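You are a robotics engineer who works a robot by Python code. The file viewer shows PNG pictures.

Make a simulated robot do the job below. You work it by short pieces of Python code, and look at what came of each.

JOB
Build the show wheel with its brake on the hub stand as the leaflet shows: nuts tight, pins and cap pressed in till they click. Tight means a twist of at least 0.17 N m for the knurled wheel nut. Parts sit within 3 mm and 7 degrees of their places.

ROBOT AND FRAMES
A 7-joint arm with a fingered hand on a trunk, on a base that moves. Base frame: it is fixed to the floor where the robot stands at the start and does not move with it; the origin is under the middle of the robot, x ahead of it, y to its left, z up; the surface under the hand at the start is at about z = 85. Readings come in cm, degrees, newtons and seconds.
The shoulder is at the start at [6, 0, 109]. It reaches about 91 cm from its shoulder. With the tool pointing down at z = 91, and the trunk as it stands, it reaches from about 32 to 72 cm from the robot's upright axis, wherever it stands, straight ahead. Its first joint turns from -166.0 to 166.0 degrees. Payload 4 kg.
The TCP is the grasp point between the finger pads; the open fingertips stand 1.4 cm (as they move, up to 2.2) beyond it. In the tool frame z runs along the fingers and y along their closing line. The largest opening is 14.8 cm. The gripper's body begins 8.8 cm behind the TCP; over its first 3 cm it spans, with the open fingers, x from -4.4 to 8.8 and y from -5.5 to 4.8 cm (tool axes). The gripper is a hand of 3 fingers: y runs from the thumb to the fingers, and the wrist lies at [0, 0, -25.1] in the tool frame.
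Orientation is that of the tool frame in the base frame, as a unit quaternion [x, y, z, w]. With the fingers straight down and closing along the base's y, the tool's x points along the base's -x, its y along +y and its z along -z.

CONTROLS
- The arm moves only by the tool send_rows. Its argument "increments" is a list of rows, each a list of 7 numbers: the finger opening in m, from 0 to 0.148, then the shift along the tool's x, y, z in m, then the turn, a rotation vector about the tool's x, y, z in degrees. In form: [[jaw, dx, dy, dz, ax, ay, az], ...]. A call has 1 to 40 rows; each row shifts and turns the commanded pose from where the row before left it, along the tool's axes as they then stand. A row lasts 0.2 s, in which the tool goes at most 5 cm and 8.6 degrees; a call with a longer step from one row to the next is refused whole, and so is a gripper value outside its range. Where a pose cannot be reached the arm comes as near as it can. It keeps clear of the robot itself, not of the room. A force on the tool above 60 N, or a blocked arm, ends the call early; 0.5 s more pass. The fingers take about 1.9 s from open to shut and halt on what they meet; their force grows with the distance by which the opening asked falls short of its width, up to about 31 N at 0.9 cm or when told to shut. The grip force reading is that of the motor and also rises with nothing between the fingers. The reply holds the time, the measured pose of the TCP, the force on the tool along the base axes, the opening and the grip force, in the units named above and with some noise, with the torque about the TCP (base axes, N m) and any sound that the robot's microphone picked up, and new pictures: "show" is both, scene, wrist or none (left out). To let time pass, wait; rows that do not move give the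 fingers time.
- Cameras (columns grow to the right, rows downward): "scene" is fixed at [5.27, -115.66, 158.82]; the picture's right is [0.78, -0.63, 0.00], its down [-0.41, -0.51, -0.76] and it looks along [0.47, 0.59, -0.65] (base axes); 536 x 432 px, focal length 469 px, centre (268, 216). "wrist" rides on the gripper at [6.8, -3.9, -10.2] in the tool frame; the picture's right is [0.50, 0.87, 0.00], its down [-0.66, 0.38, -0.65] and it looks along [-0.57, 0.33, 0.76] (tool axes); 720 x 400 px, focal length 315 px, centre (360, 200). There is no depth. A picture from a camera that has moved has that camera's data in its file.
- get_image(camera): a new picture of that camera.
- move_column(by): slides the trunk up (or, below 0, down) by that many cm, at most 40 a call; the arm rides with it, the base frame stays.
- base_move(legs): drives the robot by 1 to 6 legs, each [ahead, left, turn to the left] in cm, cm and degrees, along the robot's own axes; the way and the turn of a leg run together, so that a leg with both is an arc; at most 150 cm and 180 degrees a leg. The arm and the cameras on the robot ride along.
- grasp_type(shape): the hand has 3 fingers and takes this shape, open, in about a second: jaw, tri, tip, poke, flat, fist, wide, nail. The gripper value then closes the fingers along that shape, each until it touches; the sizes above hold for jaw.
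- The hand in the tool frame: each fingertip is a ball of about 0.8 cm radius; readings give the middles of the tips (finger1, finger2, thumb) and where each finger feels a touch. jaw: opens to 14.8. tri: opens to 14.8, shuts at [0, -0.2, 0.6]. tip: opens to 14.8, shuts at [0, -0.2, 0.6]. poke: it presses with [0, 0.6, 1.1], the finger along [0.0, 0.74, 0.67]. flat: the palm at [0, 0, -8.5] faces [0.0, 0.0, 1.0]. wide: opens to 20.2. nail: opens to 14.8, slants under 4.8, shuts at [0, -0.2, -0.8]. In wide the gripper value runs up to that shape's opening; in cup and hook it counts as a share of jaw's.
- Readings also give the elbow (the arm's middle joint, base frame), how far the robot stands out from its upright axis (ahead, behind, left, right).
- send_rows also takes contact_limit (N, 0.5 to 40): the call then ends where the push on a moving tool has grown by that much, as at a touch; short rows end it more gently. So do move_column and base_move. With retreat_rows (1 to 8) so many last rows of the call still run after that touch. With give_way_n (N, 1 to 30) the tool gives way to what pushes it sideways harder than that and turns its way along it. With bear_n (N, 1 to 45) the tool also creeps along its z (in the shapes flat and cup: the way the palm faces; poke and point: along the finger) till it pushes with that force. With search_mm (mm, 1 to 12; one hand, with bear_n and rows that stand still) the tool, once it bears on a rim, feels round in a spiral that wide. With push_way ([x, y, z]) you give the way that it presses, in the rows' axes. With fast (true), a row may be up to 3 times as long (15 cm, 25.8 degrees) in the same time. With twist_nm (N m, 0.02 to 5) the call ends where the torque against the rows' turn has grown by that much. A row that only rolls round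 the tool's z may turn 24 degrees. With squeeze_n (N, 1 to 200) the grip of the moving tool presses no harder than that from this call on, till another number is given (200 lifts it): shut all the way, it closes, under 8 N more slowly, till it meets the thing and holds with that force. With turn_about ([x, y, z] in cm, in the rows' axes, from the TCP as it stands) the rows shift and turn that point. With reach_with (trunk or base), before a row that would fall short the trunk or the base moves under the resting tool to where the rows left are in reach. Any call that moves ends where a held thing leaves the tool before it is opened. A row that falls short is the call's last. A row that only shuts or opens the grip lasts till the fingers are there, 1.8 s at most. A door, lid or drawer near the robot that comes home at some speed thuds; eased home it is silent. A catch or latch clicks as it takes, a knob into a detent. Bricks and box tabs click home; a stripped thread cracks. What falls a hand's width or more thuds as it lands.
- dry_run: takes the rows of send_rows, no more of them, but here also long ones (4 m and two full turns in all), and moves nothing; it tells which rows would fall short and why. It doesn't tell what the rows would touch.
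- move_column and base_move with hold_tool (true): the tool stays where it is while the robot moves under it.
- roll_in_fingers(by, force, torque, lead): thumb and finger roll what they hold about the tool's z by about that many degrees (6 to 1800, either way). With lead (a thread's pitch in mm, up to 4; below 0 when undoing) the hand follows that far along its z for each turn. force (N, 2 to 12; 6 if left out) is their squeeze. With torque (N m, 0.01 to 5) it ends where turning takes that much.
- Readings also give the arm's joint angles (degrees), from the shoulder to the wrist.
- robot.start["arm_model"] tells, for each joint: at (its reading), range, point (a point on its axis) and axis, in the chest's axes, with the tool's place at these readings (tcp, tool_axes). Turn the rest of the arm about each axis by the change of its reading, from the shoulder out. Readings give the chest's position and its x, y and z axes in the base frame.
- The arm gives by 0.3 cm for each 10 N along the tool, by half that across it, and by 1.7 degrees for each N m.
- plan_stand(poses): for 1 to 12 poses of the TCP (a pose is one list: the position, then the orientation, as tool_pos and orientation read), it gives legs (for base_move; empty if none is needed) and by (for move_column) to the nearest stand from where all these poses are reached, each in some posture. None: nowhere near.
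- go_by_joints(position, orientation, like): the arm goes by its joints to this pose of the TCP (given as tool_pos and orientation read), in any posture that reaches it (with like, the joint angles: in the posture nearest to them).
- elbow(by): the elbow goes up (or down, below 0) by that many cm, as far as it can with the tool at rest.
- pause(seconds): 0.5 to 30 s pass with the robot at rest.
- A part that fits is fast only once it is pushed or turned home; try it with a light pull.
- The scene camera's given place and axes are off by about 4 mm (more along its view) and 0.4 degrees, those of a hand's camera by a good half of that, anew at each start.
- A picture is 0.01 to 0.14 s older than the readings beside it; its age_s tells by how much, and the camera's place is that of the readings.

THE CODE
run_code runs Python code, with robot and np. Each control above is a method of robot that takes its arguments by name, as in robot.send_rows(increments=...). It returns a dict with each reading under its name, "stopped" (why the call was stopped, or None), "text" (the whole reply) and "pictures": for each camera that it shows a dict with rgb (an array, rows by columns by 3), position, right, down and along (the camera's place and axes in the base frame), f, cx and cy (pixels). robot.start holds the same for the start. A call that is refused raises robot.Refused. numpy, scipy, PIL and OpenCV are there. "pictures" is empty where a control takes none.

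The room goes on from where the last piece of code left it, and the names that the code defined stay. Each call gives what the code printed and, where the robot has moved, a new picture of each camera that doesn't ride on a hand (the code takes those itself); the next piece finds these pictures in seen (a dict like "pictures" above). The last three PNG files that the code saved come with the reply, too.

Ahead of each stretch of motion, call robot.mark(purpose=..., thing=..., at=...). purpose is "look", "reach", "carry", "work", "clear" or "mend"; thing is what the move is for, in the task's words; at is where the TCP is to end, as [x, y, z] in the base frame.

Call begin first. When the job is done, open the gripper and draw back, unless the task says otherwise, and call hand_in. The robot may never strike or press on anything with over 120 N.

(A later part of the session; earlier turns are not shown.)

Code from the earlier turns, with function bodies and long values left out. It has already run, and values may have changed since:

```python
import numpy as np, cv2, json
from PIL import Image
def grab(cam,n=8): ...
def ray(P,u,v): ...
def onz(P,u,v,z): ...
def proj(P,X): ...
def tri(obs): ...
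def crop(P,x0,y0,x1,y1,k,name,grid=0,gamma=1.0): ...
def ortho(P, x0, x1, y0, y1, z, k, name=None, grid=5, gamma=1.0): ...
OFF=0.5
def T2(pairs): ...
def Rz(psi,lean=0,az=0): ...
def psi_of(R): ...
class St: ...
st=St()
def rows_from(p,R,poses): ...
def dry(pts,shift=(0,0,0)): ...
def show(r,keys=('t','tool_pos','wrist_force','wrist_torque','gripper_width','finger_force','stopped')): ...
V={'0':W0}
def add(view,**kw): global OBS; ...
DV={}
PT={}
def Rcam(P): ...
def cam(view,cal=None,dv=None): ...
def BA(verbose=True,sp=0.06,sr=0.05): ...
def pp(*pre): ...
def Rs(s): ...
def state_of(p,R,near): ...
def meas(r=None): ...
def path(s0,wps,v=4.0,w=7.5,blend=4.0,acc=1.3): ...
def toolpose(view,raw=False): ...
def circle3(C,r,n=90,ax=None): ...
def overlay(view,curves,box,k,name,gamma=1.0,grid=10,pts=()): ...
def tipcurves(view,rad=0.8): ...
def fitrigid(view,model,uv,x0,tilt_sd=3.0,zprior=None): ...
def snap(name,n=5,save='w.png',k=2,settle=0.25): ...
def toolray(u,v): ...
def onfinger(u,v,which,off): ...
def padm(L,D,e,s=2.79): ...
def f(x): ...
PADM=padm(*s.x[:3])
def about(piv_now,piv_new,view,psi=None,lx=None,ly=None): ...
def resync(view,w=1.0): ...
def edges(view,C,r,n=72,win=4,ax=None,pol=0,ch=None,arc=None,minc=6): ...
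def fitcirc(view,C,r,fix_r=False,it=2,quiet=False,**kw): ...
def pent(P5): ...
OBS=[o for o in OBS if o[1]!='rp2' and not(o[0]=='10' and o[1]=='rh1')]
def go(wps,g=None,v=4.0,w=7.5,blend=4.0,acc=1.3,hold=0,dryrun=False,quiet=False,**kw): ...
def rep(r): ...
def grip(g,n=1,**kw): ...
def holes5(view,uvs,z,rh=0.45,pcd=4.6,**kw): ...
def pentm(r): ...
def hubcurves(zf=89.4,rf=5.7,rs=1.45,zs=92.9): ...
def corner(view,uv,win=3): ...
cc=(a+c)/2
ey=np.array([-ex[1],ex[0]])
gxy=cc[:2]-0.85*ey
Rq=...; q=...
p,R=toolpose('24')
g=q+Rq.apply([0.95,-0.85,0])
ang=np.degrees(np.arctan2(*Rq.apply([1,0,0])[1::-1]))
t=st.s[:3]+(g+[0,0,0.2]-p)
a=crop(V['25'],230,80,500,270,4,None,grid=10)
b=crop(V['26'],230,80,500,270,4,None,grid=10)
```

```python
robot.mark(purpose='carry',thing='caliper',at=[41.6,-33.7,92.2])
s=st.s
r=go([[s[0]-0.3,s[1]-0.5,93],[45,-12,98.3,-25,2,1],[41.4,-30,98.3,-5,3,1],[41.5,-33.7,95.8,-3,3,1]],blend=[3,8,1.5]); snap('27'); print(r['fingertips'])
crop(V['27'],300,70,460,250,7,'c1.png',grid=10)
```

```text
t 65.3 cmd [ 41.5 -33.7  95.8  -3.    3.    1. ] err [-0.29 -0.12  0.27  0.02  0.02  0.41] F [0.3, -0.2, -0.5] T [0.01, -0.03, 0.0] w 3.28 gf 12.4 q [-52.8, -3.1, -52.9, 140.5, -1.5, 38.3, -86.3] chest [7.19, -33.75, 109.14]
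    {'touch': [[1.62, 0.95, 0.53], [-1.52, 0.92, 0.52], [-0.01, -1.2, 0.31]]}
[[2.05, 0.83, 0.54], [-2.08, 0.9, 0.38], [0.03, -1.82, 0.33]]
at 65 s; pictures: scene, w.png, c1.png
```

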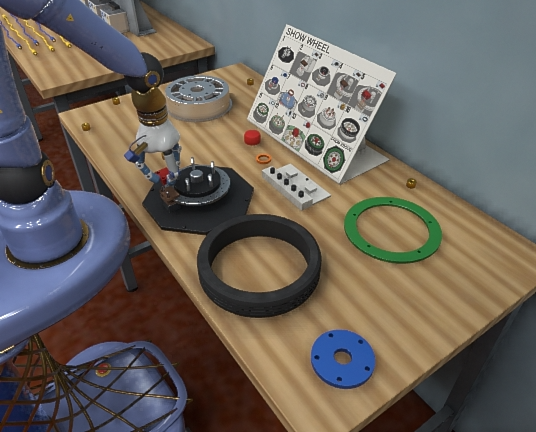

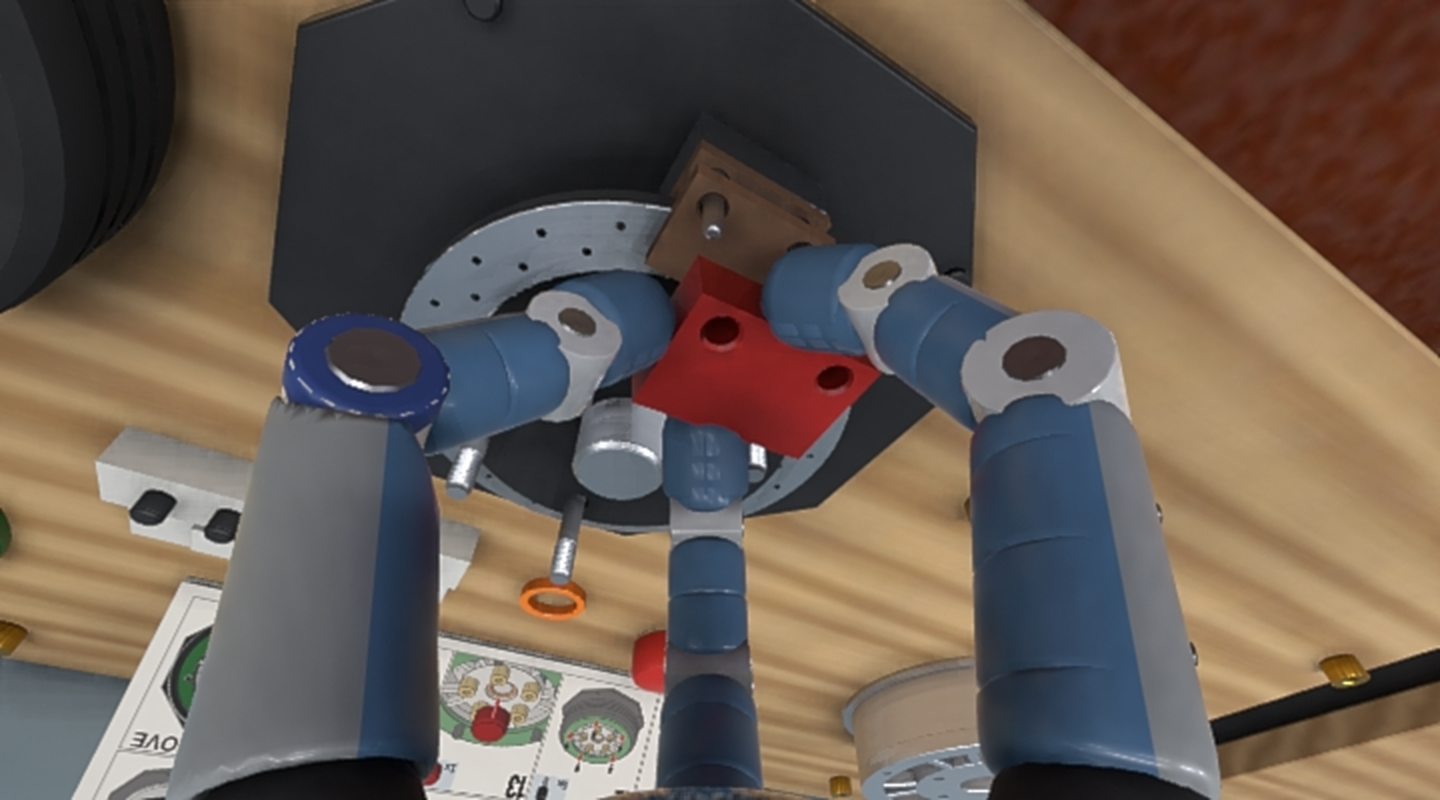

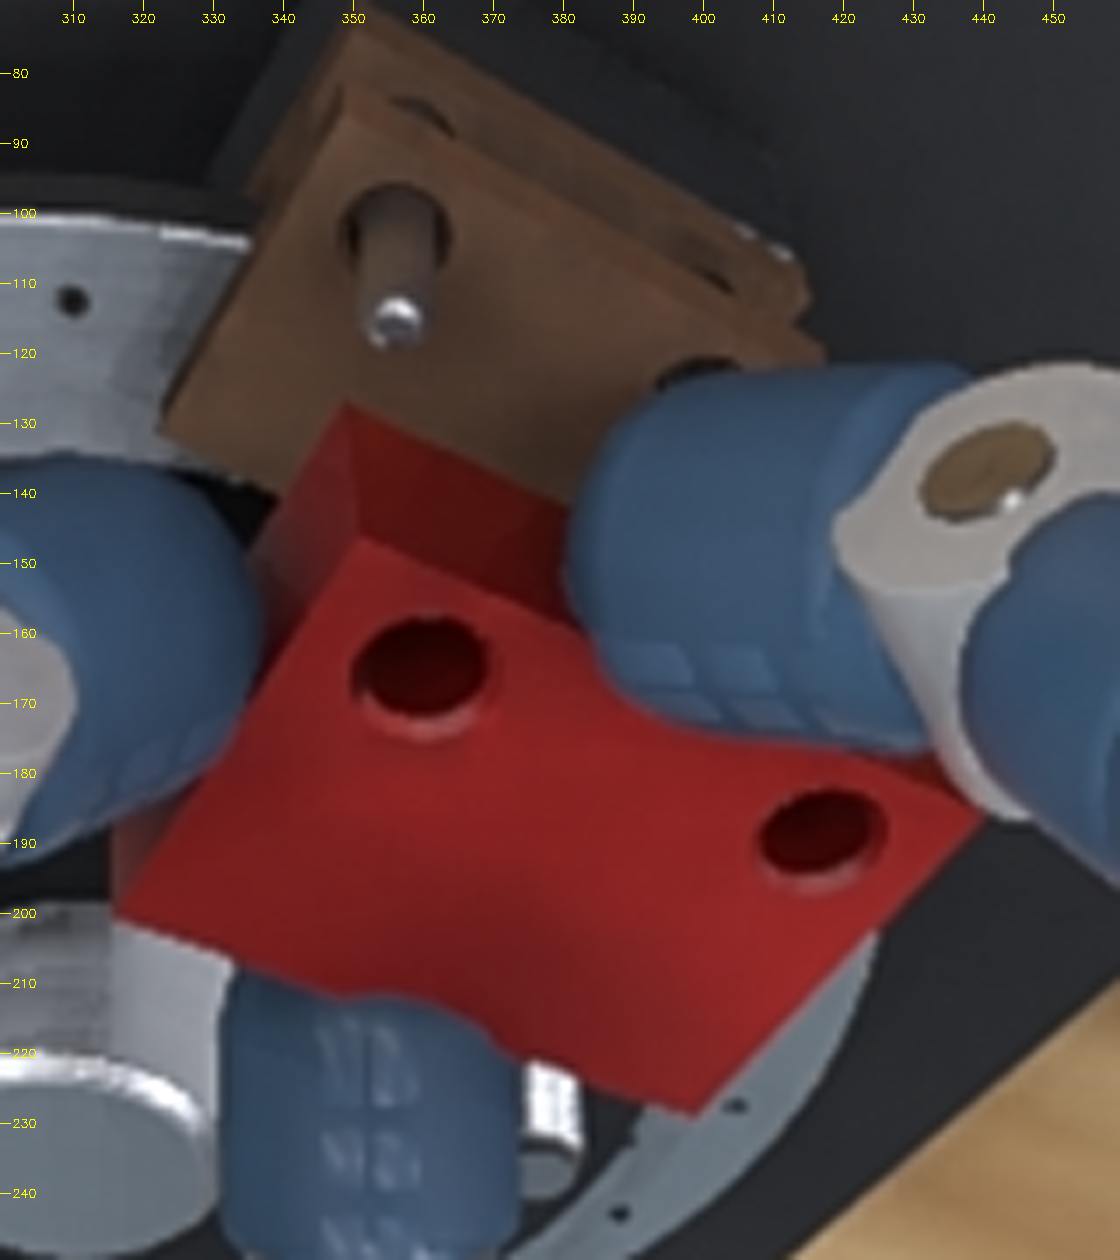

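```python
add('27',gpR=(356,116),studB=(377.6,237.6),studD=(279.5,288.5),studE=(228,245.5),octL1=(488.3,63),oct6=(133.8,150.5),octL3=(406.3,254.3),ring=(276,300),spig=(309,236.7))
BA(sp=0.15,sr=0.08,verbose=False); pp('gp'); print(DV['27'],[(o[1],np.round(proj(cam('27'),PT[o[1]])-OFF-o[2:],1).tolist()) for o in OBS if o[0]=='27'])
CM=dict(PADM); CM['a0']=np.array(PADM['a'])-[0,0,1.22]
pq,pR=fitrigid('27',[CM[k] for k in('a','b','c','d','h1','h2','a0')],[(350.7,146.4),(440,186.3),(399,229.3),(315.6,200.7),(359.8,166.3),(416.7,189.5),(349,126.6)],[40.7,-32.9,95.8,-2],tilt_sd=10)
print(toolpose('27')[0],pq+pR.apply([0,0,-1.22]))
```

```text
gpL [ 40.71 -31.42  91.71] | gpR [ 40.53 -34.21  91.7 ] | 
[-0.063 -0.019  0.014  0.019 -0.013  0.081] [('gpR', [0.3, -0.1]), ('studB', [-1.1, -0.1]), ('studD', [-0.0, 0.2]), ('studE', [-0.2, -0.3]), ('octL1', [-0.0, 0.1]), ('oct6', [0.0, 0.2]), ('octL3', [1.8, -0.7]), ('ring', [0.2, 0.5]), ('spig', [0.1, 0.1])]
fit [ 40.295 -32.747  95.858  -3.043  -3.232  -1.548] res px [-0.5 -0.2  0.7 -0.2 -0.5 -0.1 -0.7 -0.5  0.7 -0.6  0.3 -0.1 -0.1  1.8] sd [0.027 0.016 0.039 0.239 0.405 0.455]
[ 41.109 -33.945  95.936] [ 40.328 -32.816  94.64 ]
at 65 s; pictures: none, as the robot has not moved
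```

```python
piv=pq+pR.apply([0,0,-1.28])
a=about(piv,[40.62,-32.81,92.3],'27',psi=-3.7,lx=3.3,ly=3.9); b=a.copy(); b[2]-=1.9; print(a)
r=go([a],v=1.2,acc=0.8)
r=go([b],v=0.35,acc=0.3,contact_limit=4); snap('28',save=None); crop(V['28'],260,90,500,280,6,'c1.png',grid=10)
```

```text
[ 41.772 -33.767  93.463  -3.7     3.3     3.9  ]
t 66.4 cmd [ 41.77 -33.77  93.46  -3.7    3.3    3.9 ] err [-0.27  0.01  0.02  0.03 -0.42  0.13] F [0.4, 0.4, -0.1] T [0.0, -0.04, 0.01] w 3.31 gf 12.1 q [-49.7, 4.1, -54.7, 141.7, 13.9, 34.0, -103.0] chest [7.19, -33.75, 109.14]
    {'touch': [[1.63, 0.87, 0.41], [-1.57, 0.91, 0.56], [-0.03, -1.25, 0.35]]}
t 68.0 cmd [ 41.77 -33.77  92.17  -3.7    3.3    3.9 ] err [-0.36 -0.05  0.06  0.03 -0.31  0.13] F [-1.1, -0.2, 0.4] T [-0.02, -0.01, 0.04] w 3.25 gf 12.0 q [-51.1, 8.5, -57.3, 142.3, 22.0, 32.3, -111.1] chest [7.18, -33.75, 109.1]
   STOP stopped in row 6: the force on the tool changed by as much as was asked; the commanded pose now lies on the row's line, as far along as the tool got
    {'touch': [[1.65, 1.0, 0.46], [-1.58, 0.86, 0.58], [0.04, -1.06, 0.23]]}
at 68 s; pictures: scene, c1.png
```

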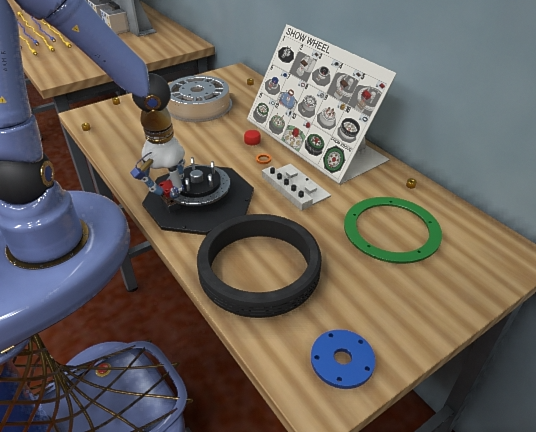

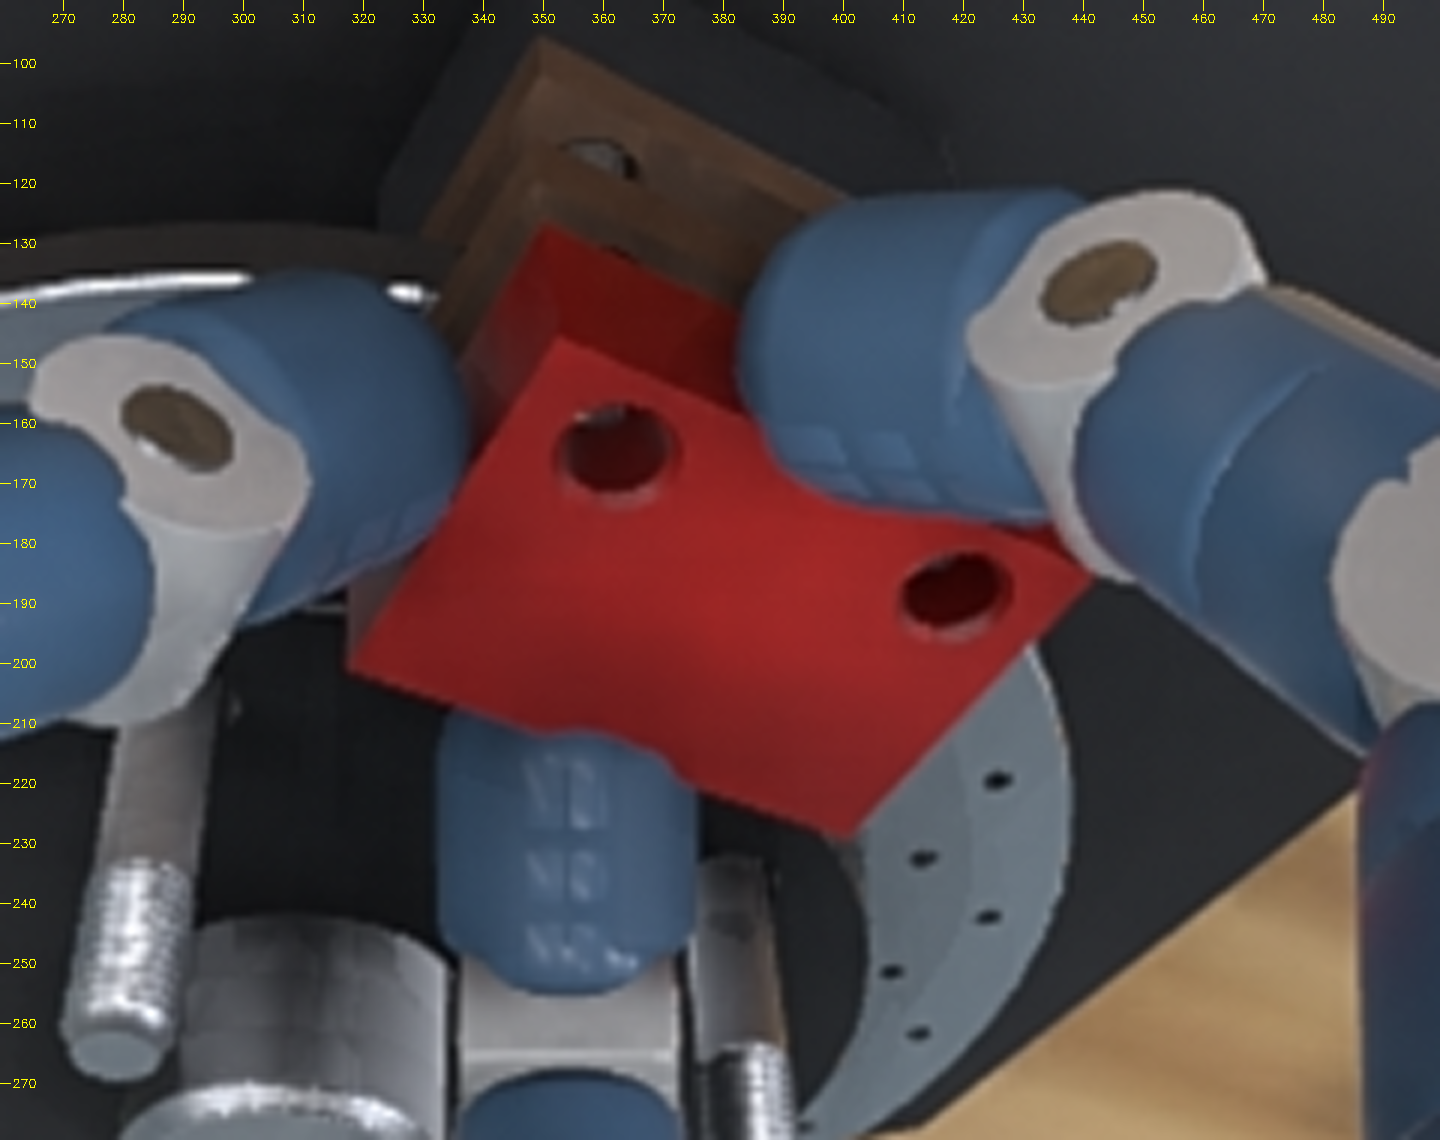

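```python
robot.mark(purpose='clear',thing='caliper',at=[41.6,-34.3,98])
s=st.s.copy()
r=go([[s[0]-0.05,s[1]-0.45,s[2]+0.4]],g=5.2,v=0.4,acc=0.25); snap('29',save=None); print(r['fingertips']); crop(V['29'],230,70,510,280,5,'c1.png',grid=10)
# blue spacer from the scene picture
S3=grab('scene',8); V['S3']=S3; crop(S3,300,320,390,400,10,'c2.png',grid=10)
```

```text
t 69.1 cmd [ 41.72 -34.22  92.57  -3.7    3.3    3.9 ] err [-0.21  0.02 -0.02  0.03 -0.42  0.13] F [0.1, 0.1, -0.5] T [0.0, 0.01, -0.02] w 5.03 gf 0.0 q [-51.1, 7.7, -58.0, 141.9, 20.5, 33.1, -110.4] chest [7.2, -33.74, 109.11]
[[2.88, 1.49, 0.45], [-2.76, 1.49, 0.57], [-0.03, -3.07, 0.51]]
at 69 s; pictures: scene, c1.png, c2.png
```

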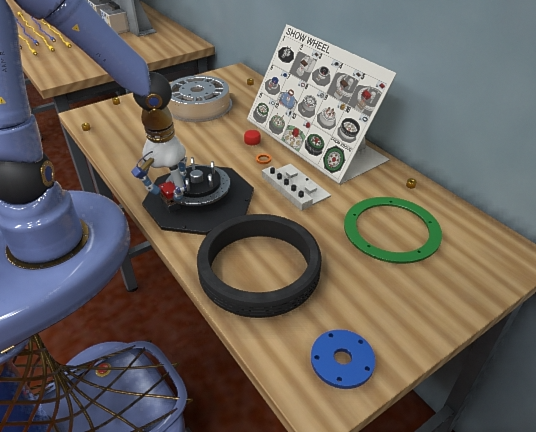

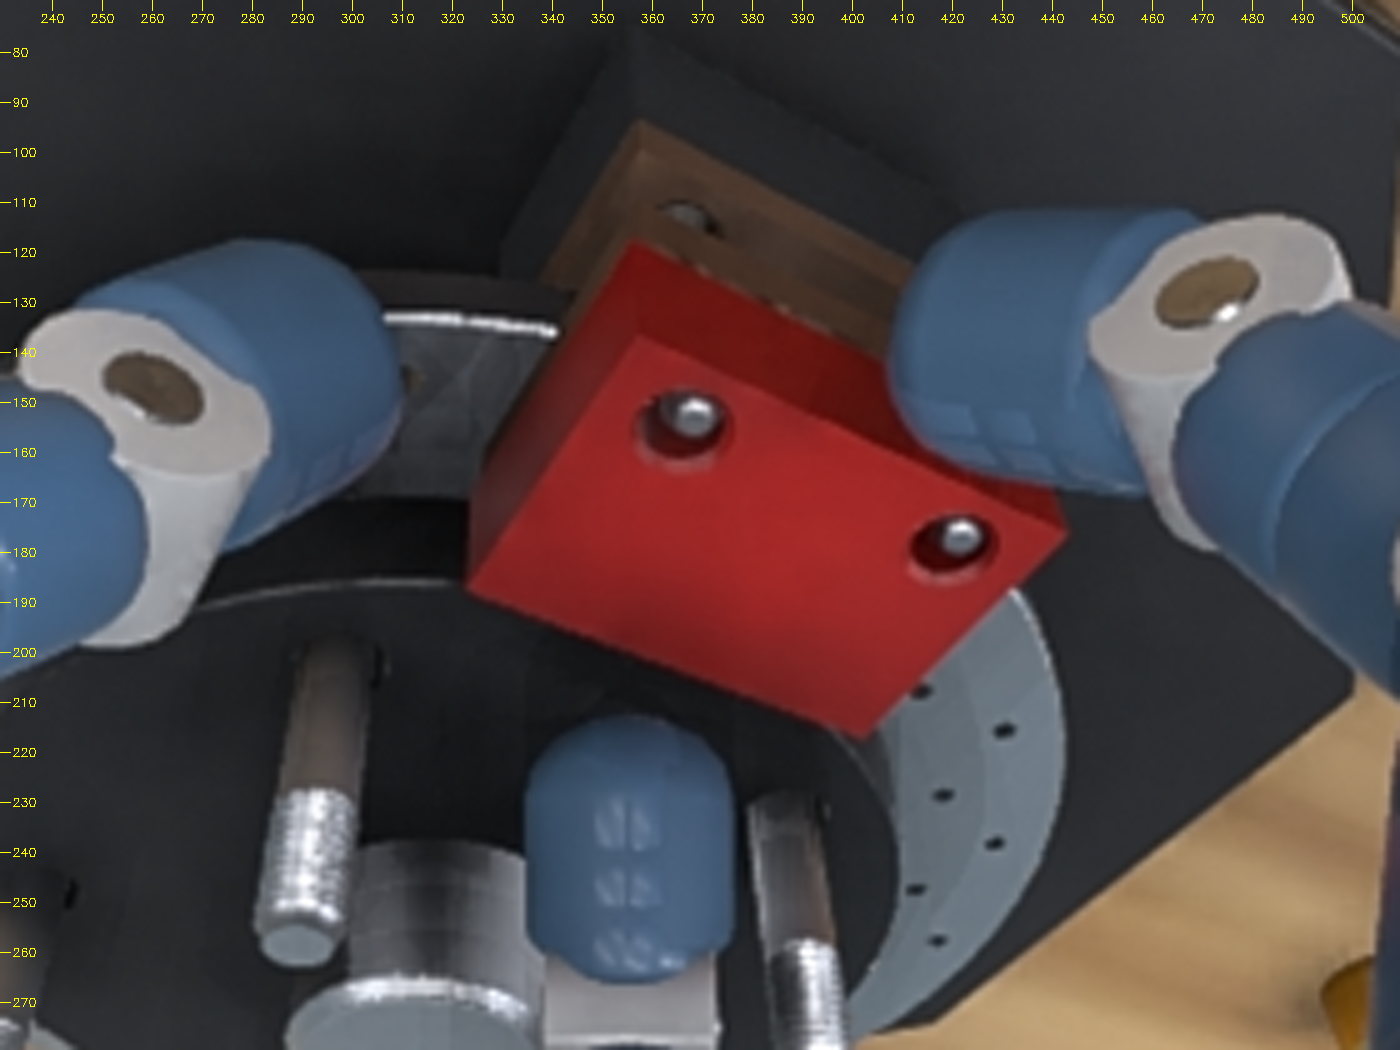

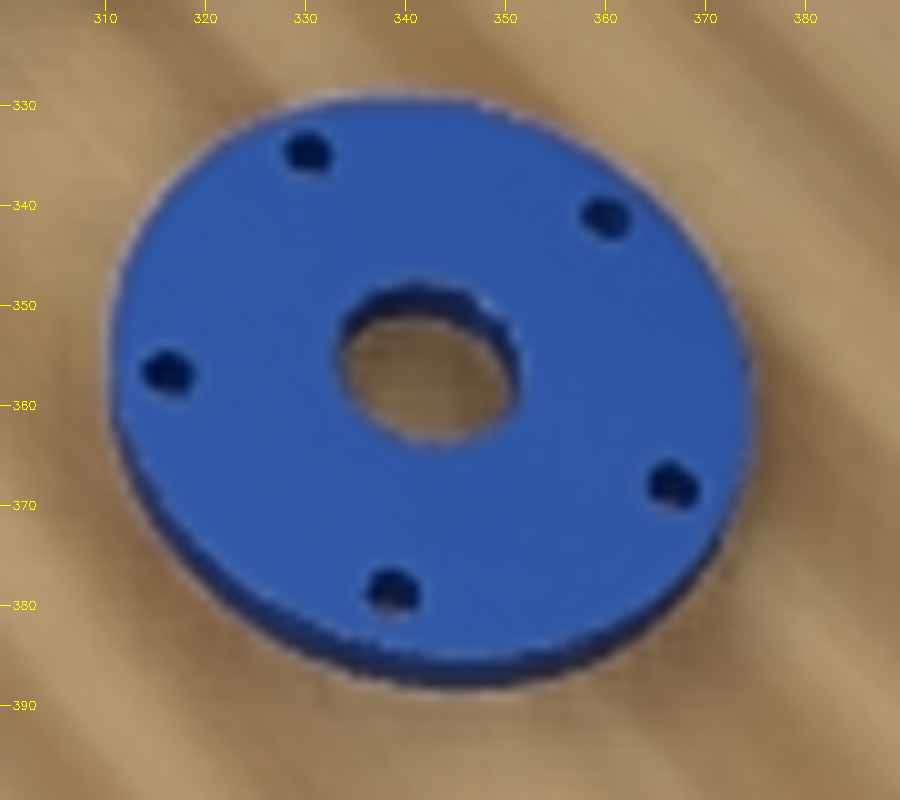

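```python
pq,pR=fitrigid('29',[CM[k] for k in('a','b','c','d','h1','h2')],[(357,136.8),(443.4,176),(402.6,217.3),(323,187.3),(366.4,155.2),(420.3,179.5)],[40.7,-32.9,91.6,-3],tilt_sd=10)
sc,sR=fitrigid('S3',pentm(4.6),[(360,341.4),(330.3,334.8),(316.2,356.8),(338.6,378.7),(366.7,368.1)][::1],[44.5,-88,86,0],tilt_sd=0.1,zprior=(86.1,0.1))
P=cam('S3'); print([np.round(onz(P,u+.5,v+.5,86.1),2) for u,v in [(360,341.4),(330.3,334.8),(316.2,356.8),(338.6,378.7),(366.7,368.1)]])
```

```text
fit [ 40.654 -32.895  91.783  -2.949   0.722   0.909] res px [-0.2 -0.2 -0.1  0.4 -0.1 -0.1  0.1  0.2  0.1  0.1  0.1 -0.4] sd [0.033 0.024 0.049 0.261 0.449 0.5  ]
fit [ 44.288 -87.834  86.105   0.618  -0.      0.001] res px [ 0.  -0.1  0.   0.1  0.1  0.  -0.  -0.  -0.2  0.1] sd [0.063 0.049 0.098 0.415 0.1   0.1  ]
[array([ 48.87, -87.8 ,  86.1 ]), array([ 45.67, -83.43,  86.1 ]), array([ 40.53, -85.15,  86.1 ]), array([ 40.6 , -90.58,  86.1 ]), array([ 45.79, -92.2 ,  86.1 ])]
at 69 s; pictures: none, as the robot has not moved
```

```python
robot.mark(purpose='reach',thing='blue spacer',at=[44.3,-87.8,86.5])
r=go([[41.2,-34.3,98.3,-4,3,2],[42.5,-60,98,-17,0,0],[44.3,-87.8,96,-29,0,0],[44.3,-87.8,90.5]],g=[5.2,12.8,12.8,12.8],blend=[3,8,3]); snap('30')
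```

```text
t 73.2 cmd [ 44.3 -87.8  90.5 -29.    0.    0. ] err [-0.33  0.11 -0.05  0.29 -0.05  0.25] F [0.4, 0.0, -0.5] T [0.0, -0.01, 0.02] w 12.6 gf 0.0 q [41.6, 65.9, -46.9, 51.7, 43.3, 76.7, -139.3] chest [7.19, -33.77, 109.15]
at 73 s; pictures: scene, w.png
```

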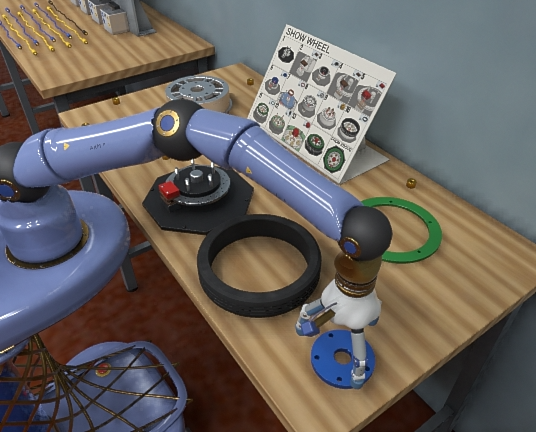

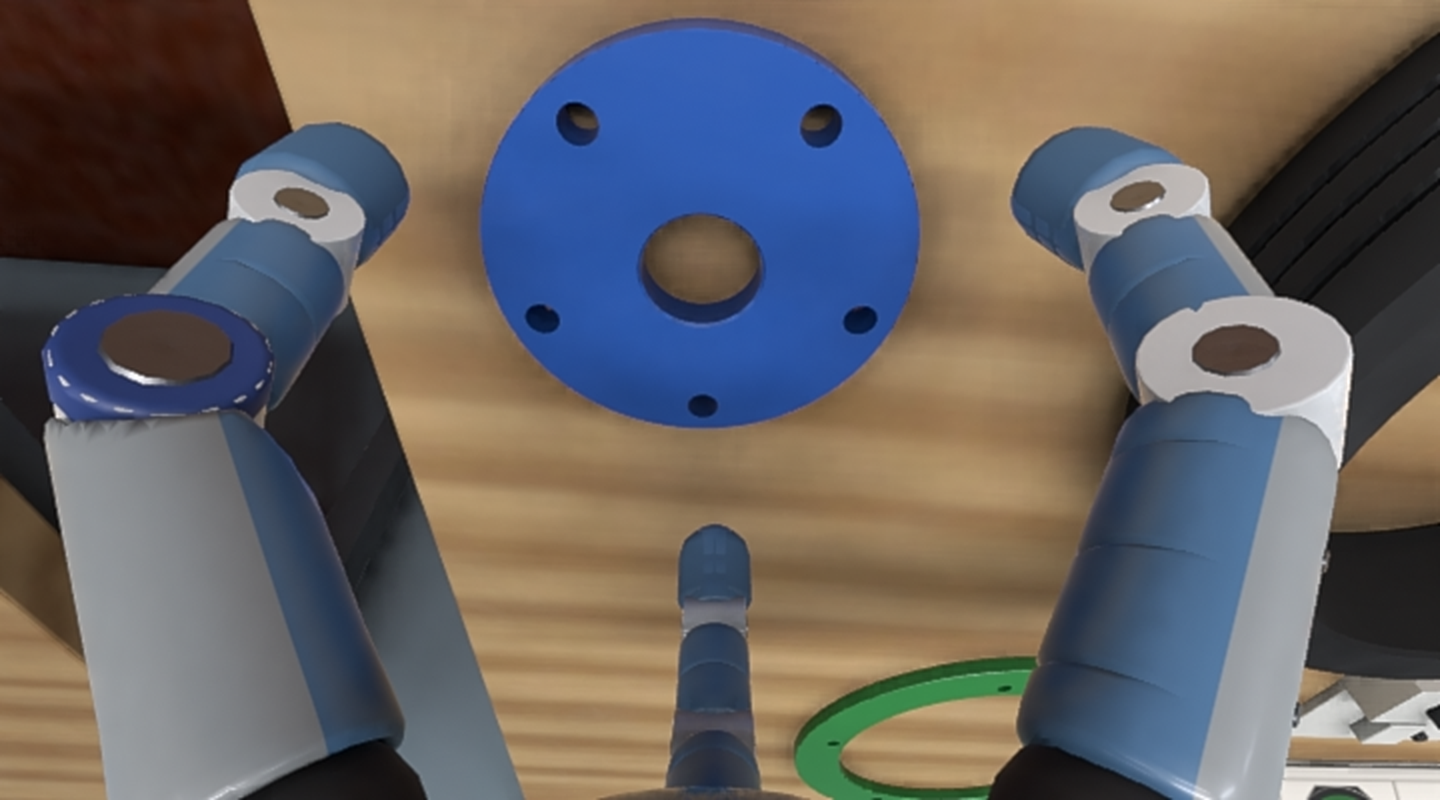

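```python
def holes5(view,uvs,z,rh=0.45,pol=1,**kw):
    P=cam(view); out=[]
    for u,v in uvs:
        C,r_=fitcirc(view,onz(P,u,v,z),rh,win=4,pol=pol,minc=2,n=40,it=3,quiet=True,**kw); out.append(proj(P,C)-OFF)
    return out
uv=holes5('30',[(351.5,203),(430,160),(410.5,62.5),(289,62),(271.5,159.5)],86.05,ch=[-0.3,0,1.0])
sc,sR=fitrigid('30',pentm(4.6),uv,[44.3,-88,86.05,0],tilt_sd=0.2)
C,r_=fitcirc('30',sc,5.6,arc=[(-100,100)],pol=-1,ch=[-1,0,1.0])
Cb,rb=fitcirc('30',sc-[0,0,0.85],1.58,arc=[(-60,60)],pol=1,ch=[-1,0,1.0],fix_r=True)
p,R=toolpose('30'); print(p)
t=st.s[:3]+(sc+[0,0,0.9]-p); print(t)
r=go([[t[0],t[1],t[2]+1.2],t],blend=0.6,v=1.5,acc=0.8,contact_limit=3)
if not r['stopped']: r=go([[t[0],t[1],t[2]-0.7]],v=0.2,acc=0.2,contact_limit=3)
snap('31'); print(toolpose('31')[0])
```

```text
fit [ 44.279 -88.05   86.156   0.761  -0.002   0.007] res px [ 0. -0. -0.  0. -0. -0.  0. -0.  0.  0.] sd [0.017 0.009 0.033 0.126 0.18  0.179]
circ [ 44.248 -88.051  86.156] r 5.575 n 40 mad 0.003
circ [ 44.136 -88.042  85.306] r 1.580 n 24 mad 0.002
[ 43.941 -87.794  90.491]
[ 44.638 -88.056  87.065]
t 75.0 cmd [ 44.64 -88.06  87.07 -29.     0.     0.  ] err [-0.4  -0.04 -0.07  0.29 -0.05  0.25] F [1.1, -0.2, 0.1] T [-0.03, 0.02, -0.02] w 12.6 gf 0.1 q [42.0, 69.8, -47.2, 50.4, 45.6, 74.6, -139.5] chest [7.2, -33.78, 109.09]
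t 76.2 cmd [ 44.64 -88.06  86.37 -29.     0.     0.  ] err [-0.25 -0.04 -0.11  0.29  0.17  0.19] F [-0.8, 0.5, 2.5] T [0.01, -0.17, -0.02] w 12.6 gf 0.2 q [42.0, 70.2, -46.8, 50.7, 45.7, 73.7, -139.6] chest [7.18, -33.75, 109.1]
    {'touch': [None, [-6.67, 3.68, 1.33], None]}
[ 44.347 -88.312  86.395]
at 76 s; pictures: scene, w.png
```

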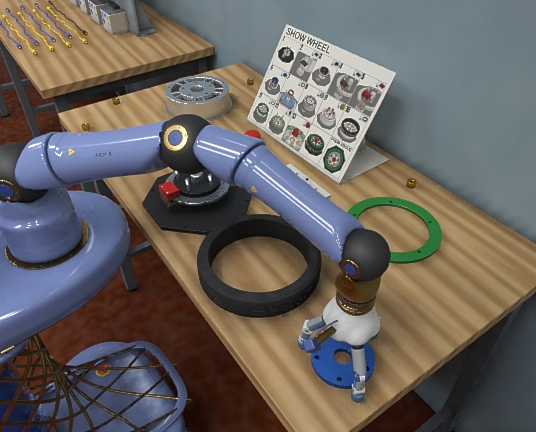

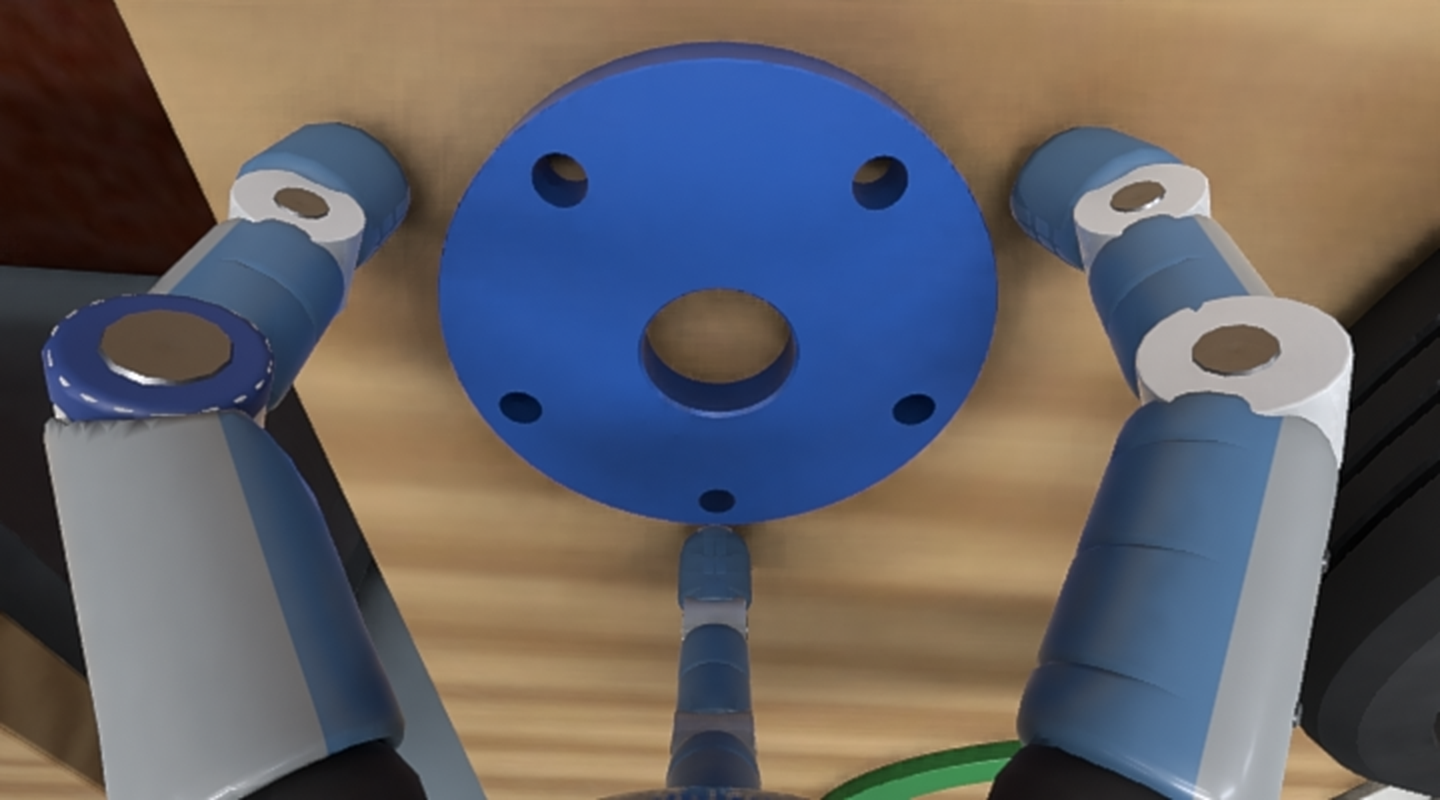

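```python
r=grip(0,n=2,squeeze_n=18)
if r.get('touch') and all(t is not None for t in r['touch']):
    robot.mark(purpose='carry',thing='blue spacer',at=[49.3,-33.4,92.3])
    s=st.s
    r=go([[s[0],s[1],94.5],[46,-62,98,-31],[49.2,-36,98,-33.2],[49.3,-33.45,96.9,-33.2]],blend=[3,6,1.5],v=3.6,acc=1.0); snap('32')
```

```text
t 77.1 cmd [ 44.64 -88.06  86.37 -29.     0.     0.  ] err [-0.22 -0.02 -0.11  0.29  0.17  0.19] F [-0.1, 0.45, 2.73] T [0.01, -0.08, 0.02] w 11.27 gf 0.0 q [42.0, 70.1, -46.8, 50.7, 45.7, 73.7, -139.6] chest [7.18, -33.75, 109.09]
    {'touch': [[5.42, 3.08, 0.96], [-5.89, 3.38, 1.44], [0.02, -6.61, 1.19]]}
   tips [[5.51, 3.2, 0.48], [-5.6, 3.18, 0.43], [-0.05, -6.51, 0.59]] r [6.37 6.44 6.51]
t 81.8 cmd [ 49.3  -33.45  96.9  -33.2    0.     0.  ] err [-0.4  -0.14  0.22  0.1   0.03  0.11] F [0.1, -0.4, -0.7] T [0.02, -0.06, -0.02] w 0.04 gf 17.9 q [-61.8, 26.5, -73.1, 122.8, 32.3, 53.7, -87.2] chest [7.19, -33.76, 109.18]
at 82 s; pictures: scene, w.png
```

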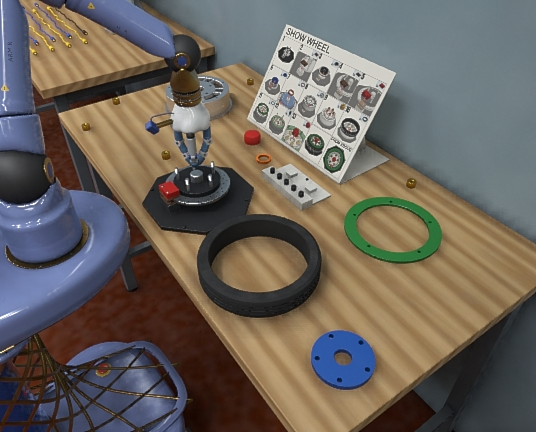

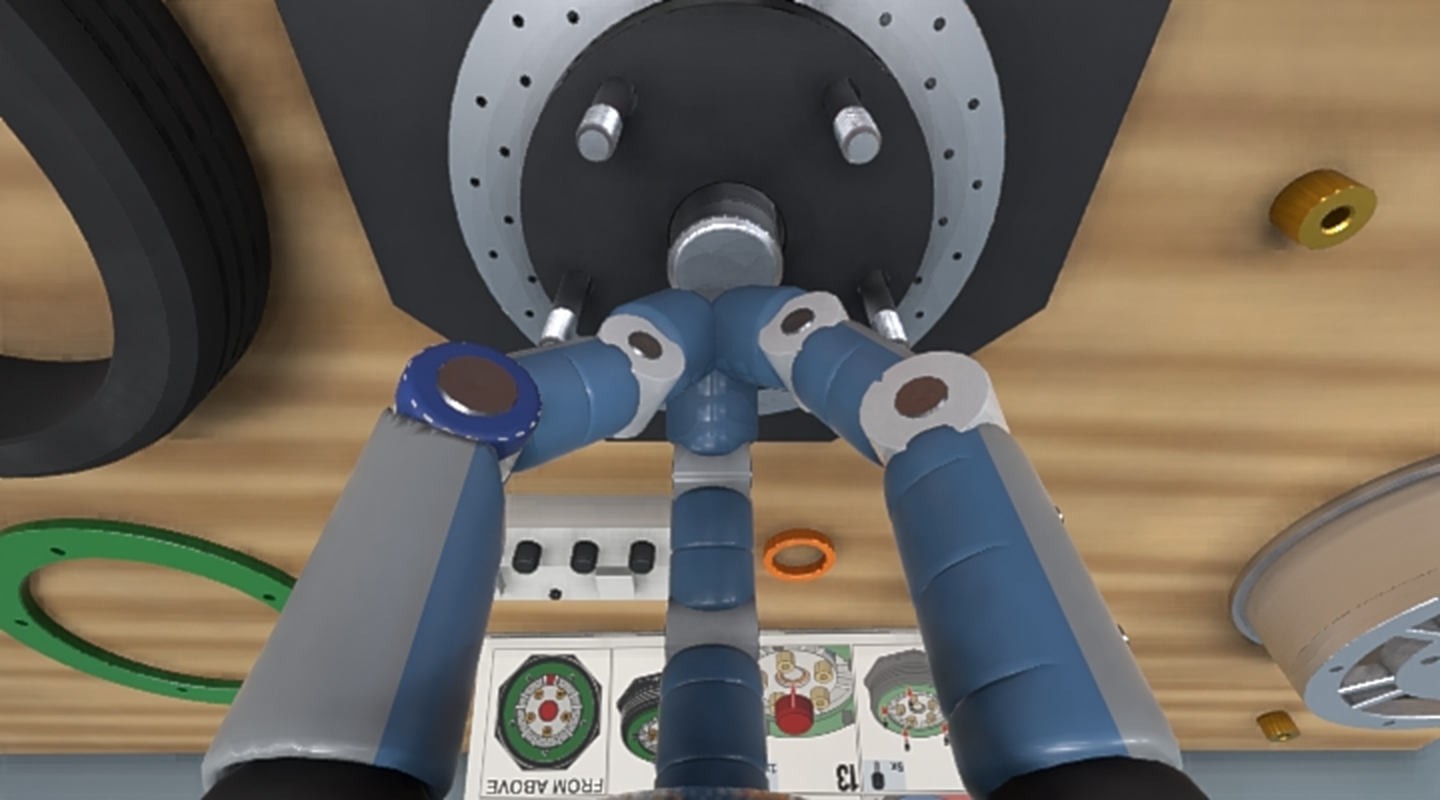

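```python
S4=grab('scene',8); V['S4']=S4
uv=holes5('S4',[(361,342.5),(331,336),(317,358),(339.5,380),(367.5,369.5)],86.1,ch=[-0.3,0,1.0])
sc2,sR=fitrigid('S4',pentm(4.6),uv,[44.5,-88,86,0],tilt_sd=0.1,zprior=(86.1,0.02))
t=np.array([44.64,-88.06])+(sc2[:2]-np.array([44.288,-87.834]))+[-0.07,0.2]; print(t)
robot.mark(purpose='mend',thing='blue spacer',at=[float(t[0]),float(t[1]),86.4])
r=go([[47,-60,97.5,-31],[t[0],t[1],94,-29],[t[0],t[1],87.6]],g=[9,12.6,12.6],blend=[8,3]); snap('33')
```

```text
fit [ 44.22  -87.999  86.1     0.546   0.002  -0.001] res px [ 0.  -0.  -0.   0.1 -0.   0.   0.  -0.1 -0.   0. ] sd [0.037 0.033 0.02  0.414 0.1   0.1  ]
[ 44.502 -88.025]
t 85.8 cmd [ 44.5  -88.03  87.6  -29.     0.     0.  ] err [-0.28 -0.2  -0.25 -0.18 -0.22  0.53] F [-0.4, -0.5, 0.3] T [0.01, 0.0, -0.02] w 12.6 gf 0.0 q [42.6, 69.6, -46.6, 49.5, 44.8, 75.2, -138.7] chest [7.2, -33.77, 109.14]
at 86 s; pictures: scene, w.png
```

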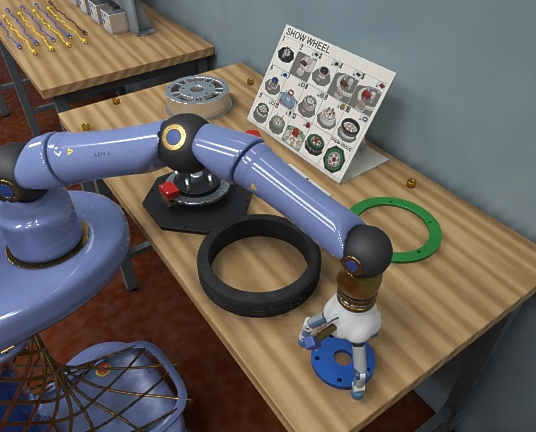

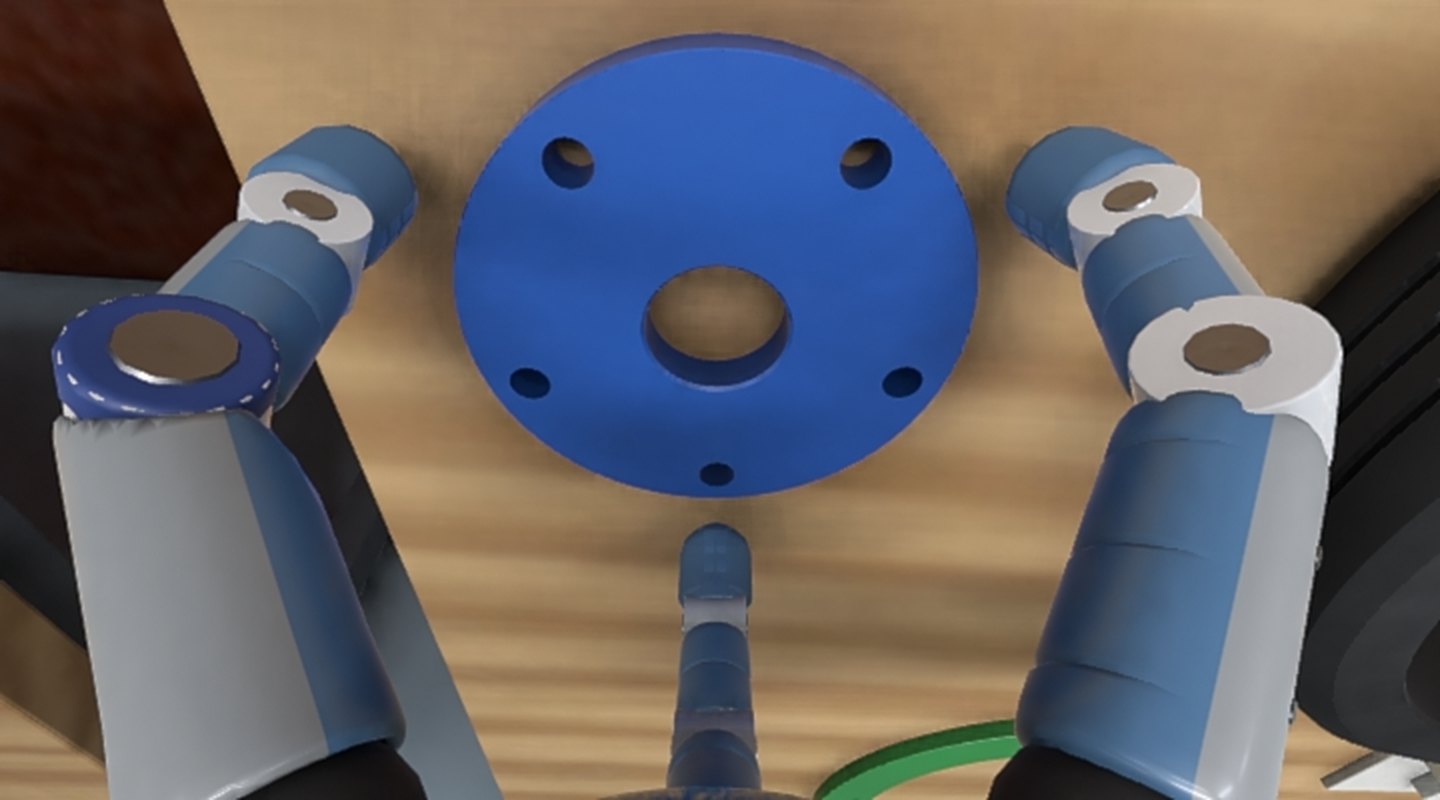

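```python
def close(sq,maxn=4,frac=0.75,n0=2):
    r=grip(0,n=n0,squeeze_n=sq); k=0
    while (r['finger_force']<frac*sq) and k<maxn and r['gripper_width']>0.3:
        r=grip(0,n=2); k+=1
    return r
r=go([[44.48,-88.0,86.5]],v=0.5,acc=0.4,contact_limit=3)
r=close(18); snap('34')
```

```text
t 87.3 cmd [ 44.48 -88.    86.5  -29.     0.     0.  ] err [-0.28 -0.17 -0.02 -0.18 -0.14  0.39] F [0.0, -0.1, 0.3] T [0.0, -0.05, 0.0] w 12.61 gf 0.1 q [42.6, 70.2, -46.1, 50.1, 45.0, 74.0, -138.9] chest [7.19, -33.76, 109.14]
   STOP stopped in row 3: the force on the tool changed by as much as was asked; the commanded pose now lies on the row's line, as far along as the tool got
    {'touch': [None, [-6.79, 3.44, 1.37], None]}
t 88.8 cmd [ 44.48 -88.    86.5  -29.     0.     0.  ] err [-0.26 -0.19  0.02 -0.18 -0.14  0.39] F [-0.05, 0.31, 0.2] T [-0.03, -0.04, -0.01] w 10.46 gf 17.9 q [42.6, 70.1, -46.1, 50.1, 45.0, 74.0, -138.8] chest [7.2, -33.77, 109.14]
    {'touch': [[4.9, 2.77, 0.58], [-4.68, 2.74, 0.6], [0.04, -5.71, 0.55]]}
   tips [[5.27, 3.11, 0.62], [-5.11, 2.89, 0.61], [0.04, -6.24, 0.67]] r [6.12 5.87 6.24]
at 89 s; pictures: scene, w.png
```

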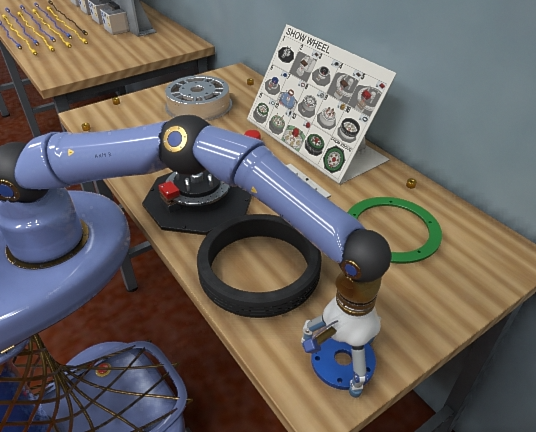

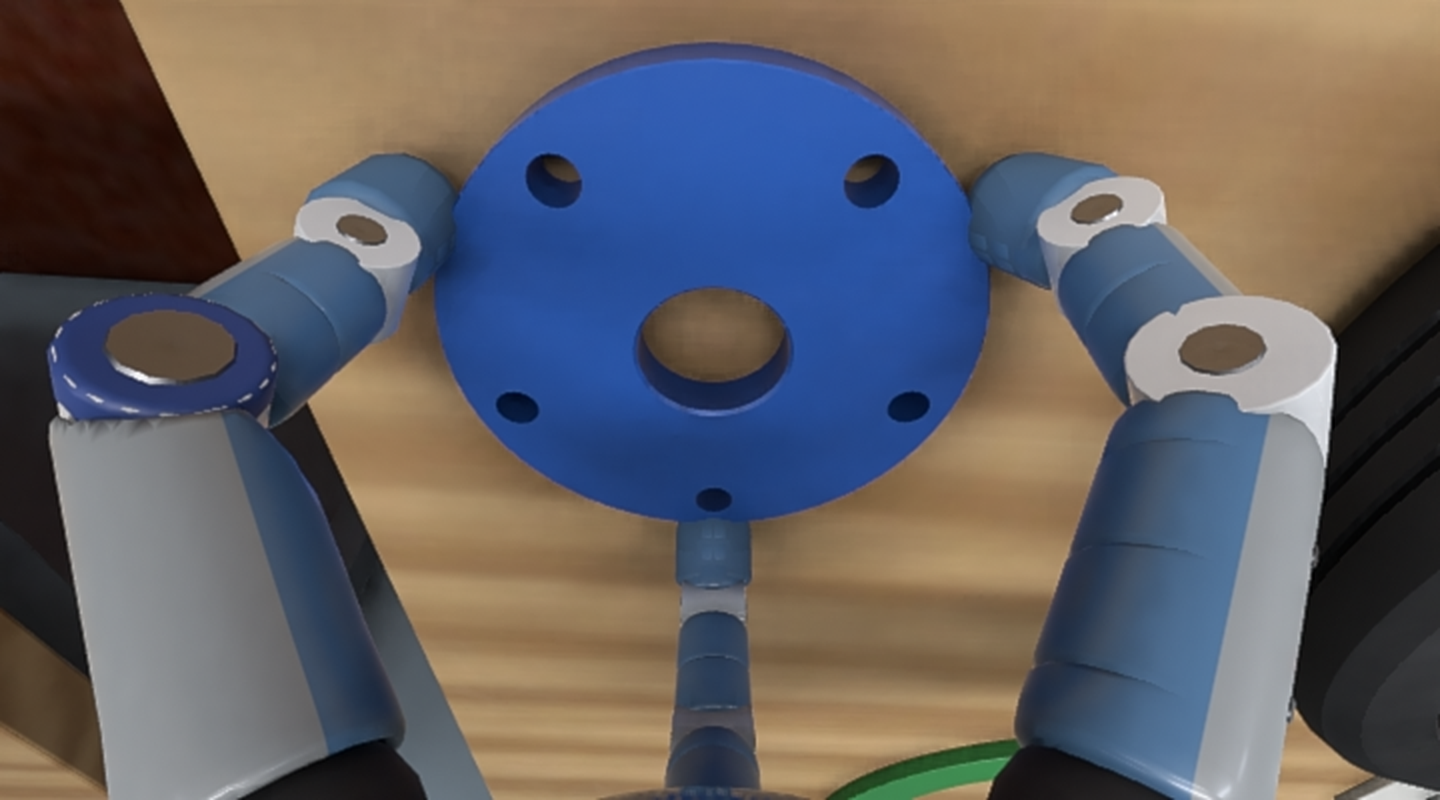

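```python
add('32',studA=(297.3,71.8),studB=(430,73.8),oct6=(195.8,151.5),octL3=(523.8,153),oct4=(417,220.8),tdot=(277,297.3),ring=(399.3,278.7),gr5=(28.5,275.3),gr1=(134,298.6),gr2=(90.5,344.4))
BA(sp=0.15,sr=0.08,verbose=False); print(DV['32'],[(o[1],np.round(proj(cam('32'),PT[o[1]])-OFF-o[2:],1).tolist()) for o in OBS if o[0]=='32'])
HC,_,HA=pent([PT['stud'+k] for k in 'ABCDE']); print(HC,_,HA)
uv=holes5('34',[(357,250),(454.5,203.5),(436,90.5),(277,90.5),(258.5,203.7)],86.05,ch=[-0.3,0,1.0])
sc,sR=fitrigid('34',pentm(4.6),uv,[44.3,-88,86.05,0],tilt_sd=2)
p,R=toolpose('34'); inh=R.inv().apply(sc-p); dpsi=np.degrees(np.arctan2(*sR.apply([1,0,0])[1::-1]))-psi_of(R); print(inh,dpsi)
p32,R32=toolpose('32'); off=np.array([49.3,-33.45,96.9])-p32; print(off,psi_of(R32))
psi=HA-dpsi+(-33.2-psi_of(R32)); t=HC-Rz(psi).apply(inh)+off; print(t,psi)
robot.mark(purpose='carry',thing='blue spacer',at=[float(t[0]),float(t[1]),92.3])
s=st.s
r=go([[s[0],s[1],94.5],[46,-62,98,-31],[t[0],t[1]-2.5,98,psi],[t[0],t[1],96.4,psi]],blend=[3,6,1.5],v=3.6,acc=1.0); snap('35')
```

```text
[ 0.01   0.044 -0.019 -0.078  0.015 -0.02 ] [('studA', [-0.1, 0.4]), ('studB', [0.8, -0.7]), ('oct6', [-0.1, 0.0]), ('octL3', [-1.0, 0.5]), ('oct4', [-0.5, -0.3]), ('tdot', [-0.0, -0.0]), ('ring', [-0.1, 0.2]), ('gr5', [-0.4, 0.2]), ('gr1', [-0.1, -0.1]), ('gr2', [55.6, -0.2])]
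[ 49.049 -33.34   94.346] 4.6003556831441434 -3.4930561972595213
fit [ 44.312 -88.291  86.045   0.601  -0.083  -0.105] res px [ 0. -0. -0.  0.  0.  0. -0. -0. -0.  0.] sd [0.014 0.008 0.022 0.121 0.269 0.251]
[0.046 0.042 0.288] 29.863265340945336
[ 0.475  0.225 -0.086] -33.16466252373736
[ 49.538 -33.176  94.548] -33.3916590144675
t 93.4 cmd [ 49.54 -33.18  96.4  -33.39   0.     0.  ] err [ 0.09 -0.12  0.19  0.15 -0.3   0.21] F [0.2, 0.8, -2.5] T [-0.01, 0.01, -0.02] w 10.32 gf 18.2 q [-58.8, 26.1, -68.7, 121.7, 31.0, 52.8, -84.9] chest [7.22, -33.75, 109.18]
    {'touch': [[4.84, 2.76, 0.62], [-4.73, 2.58, 0.59], [0.02, -5.79, 0.41]]}
at 93 s; pictures: scene, w.png
```

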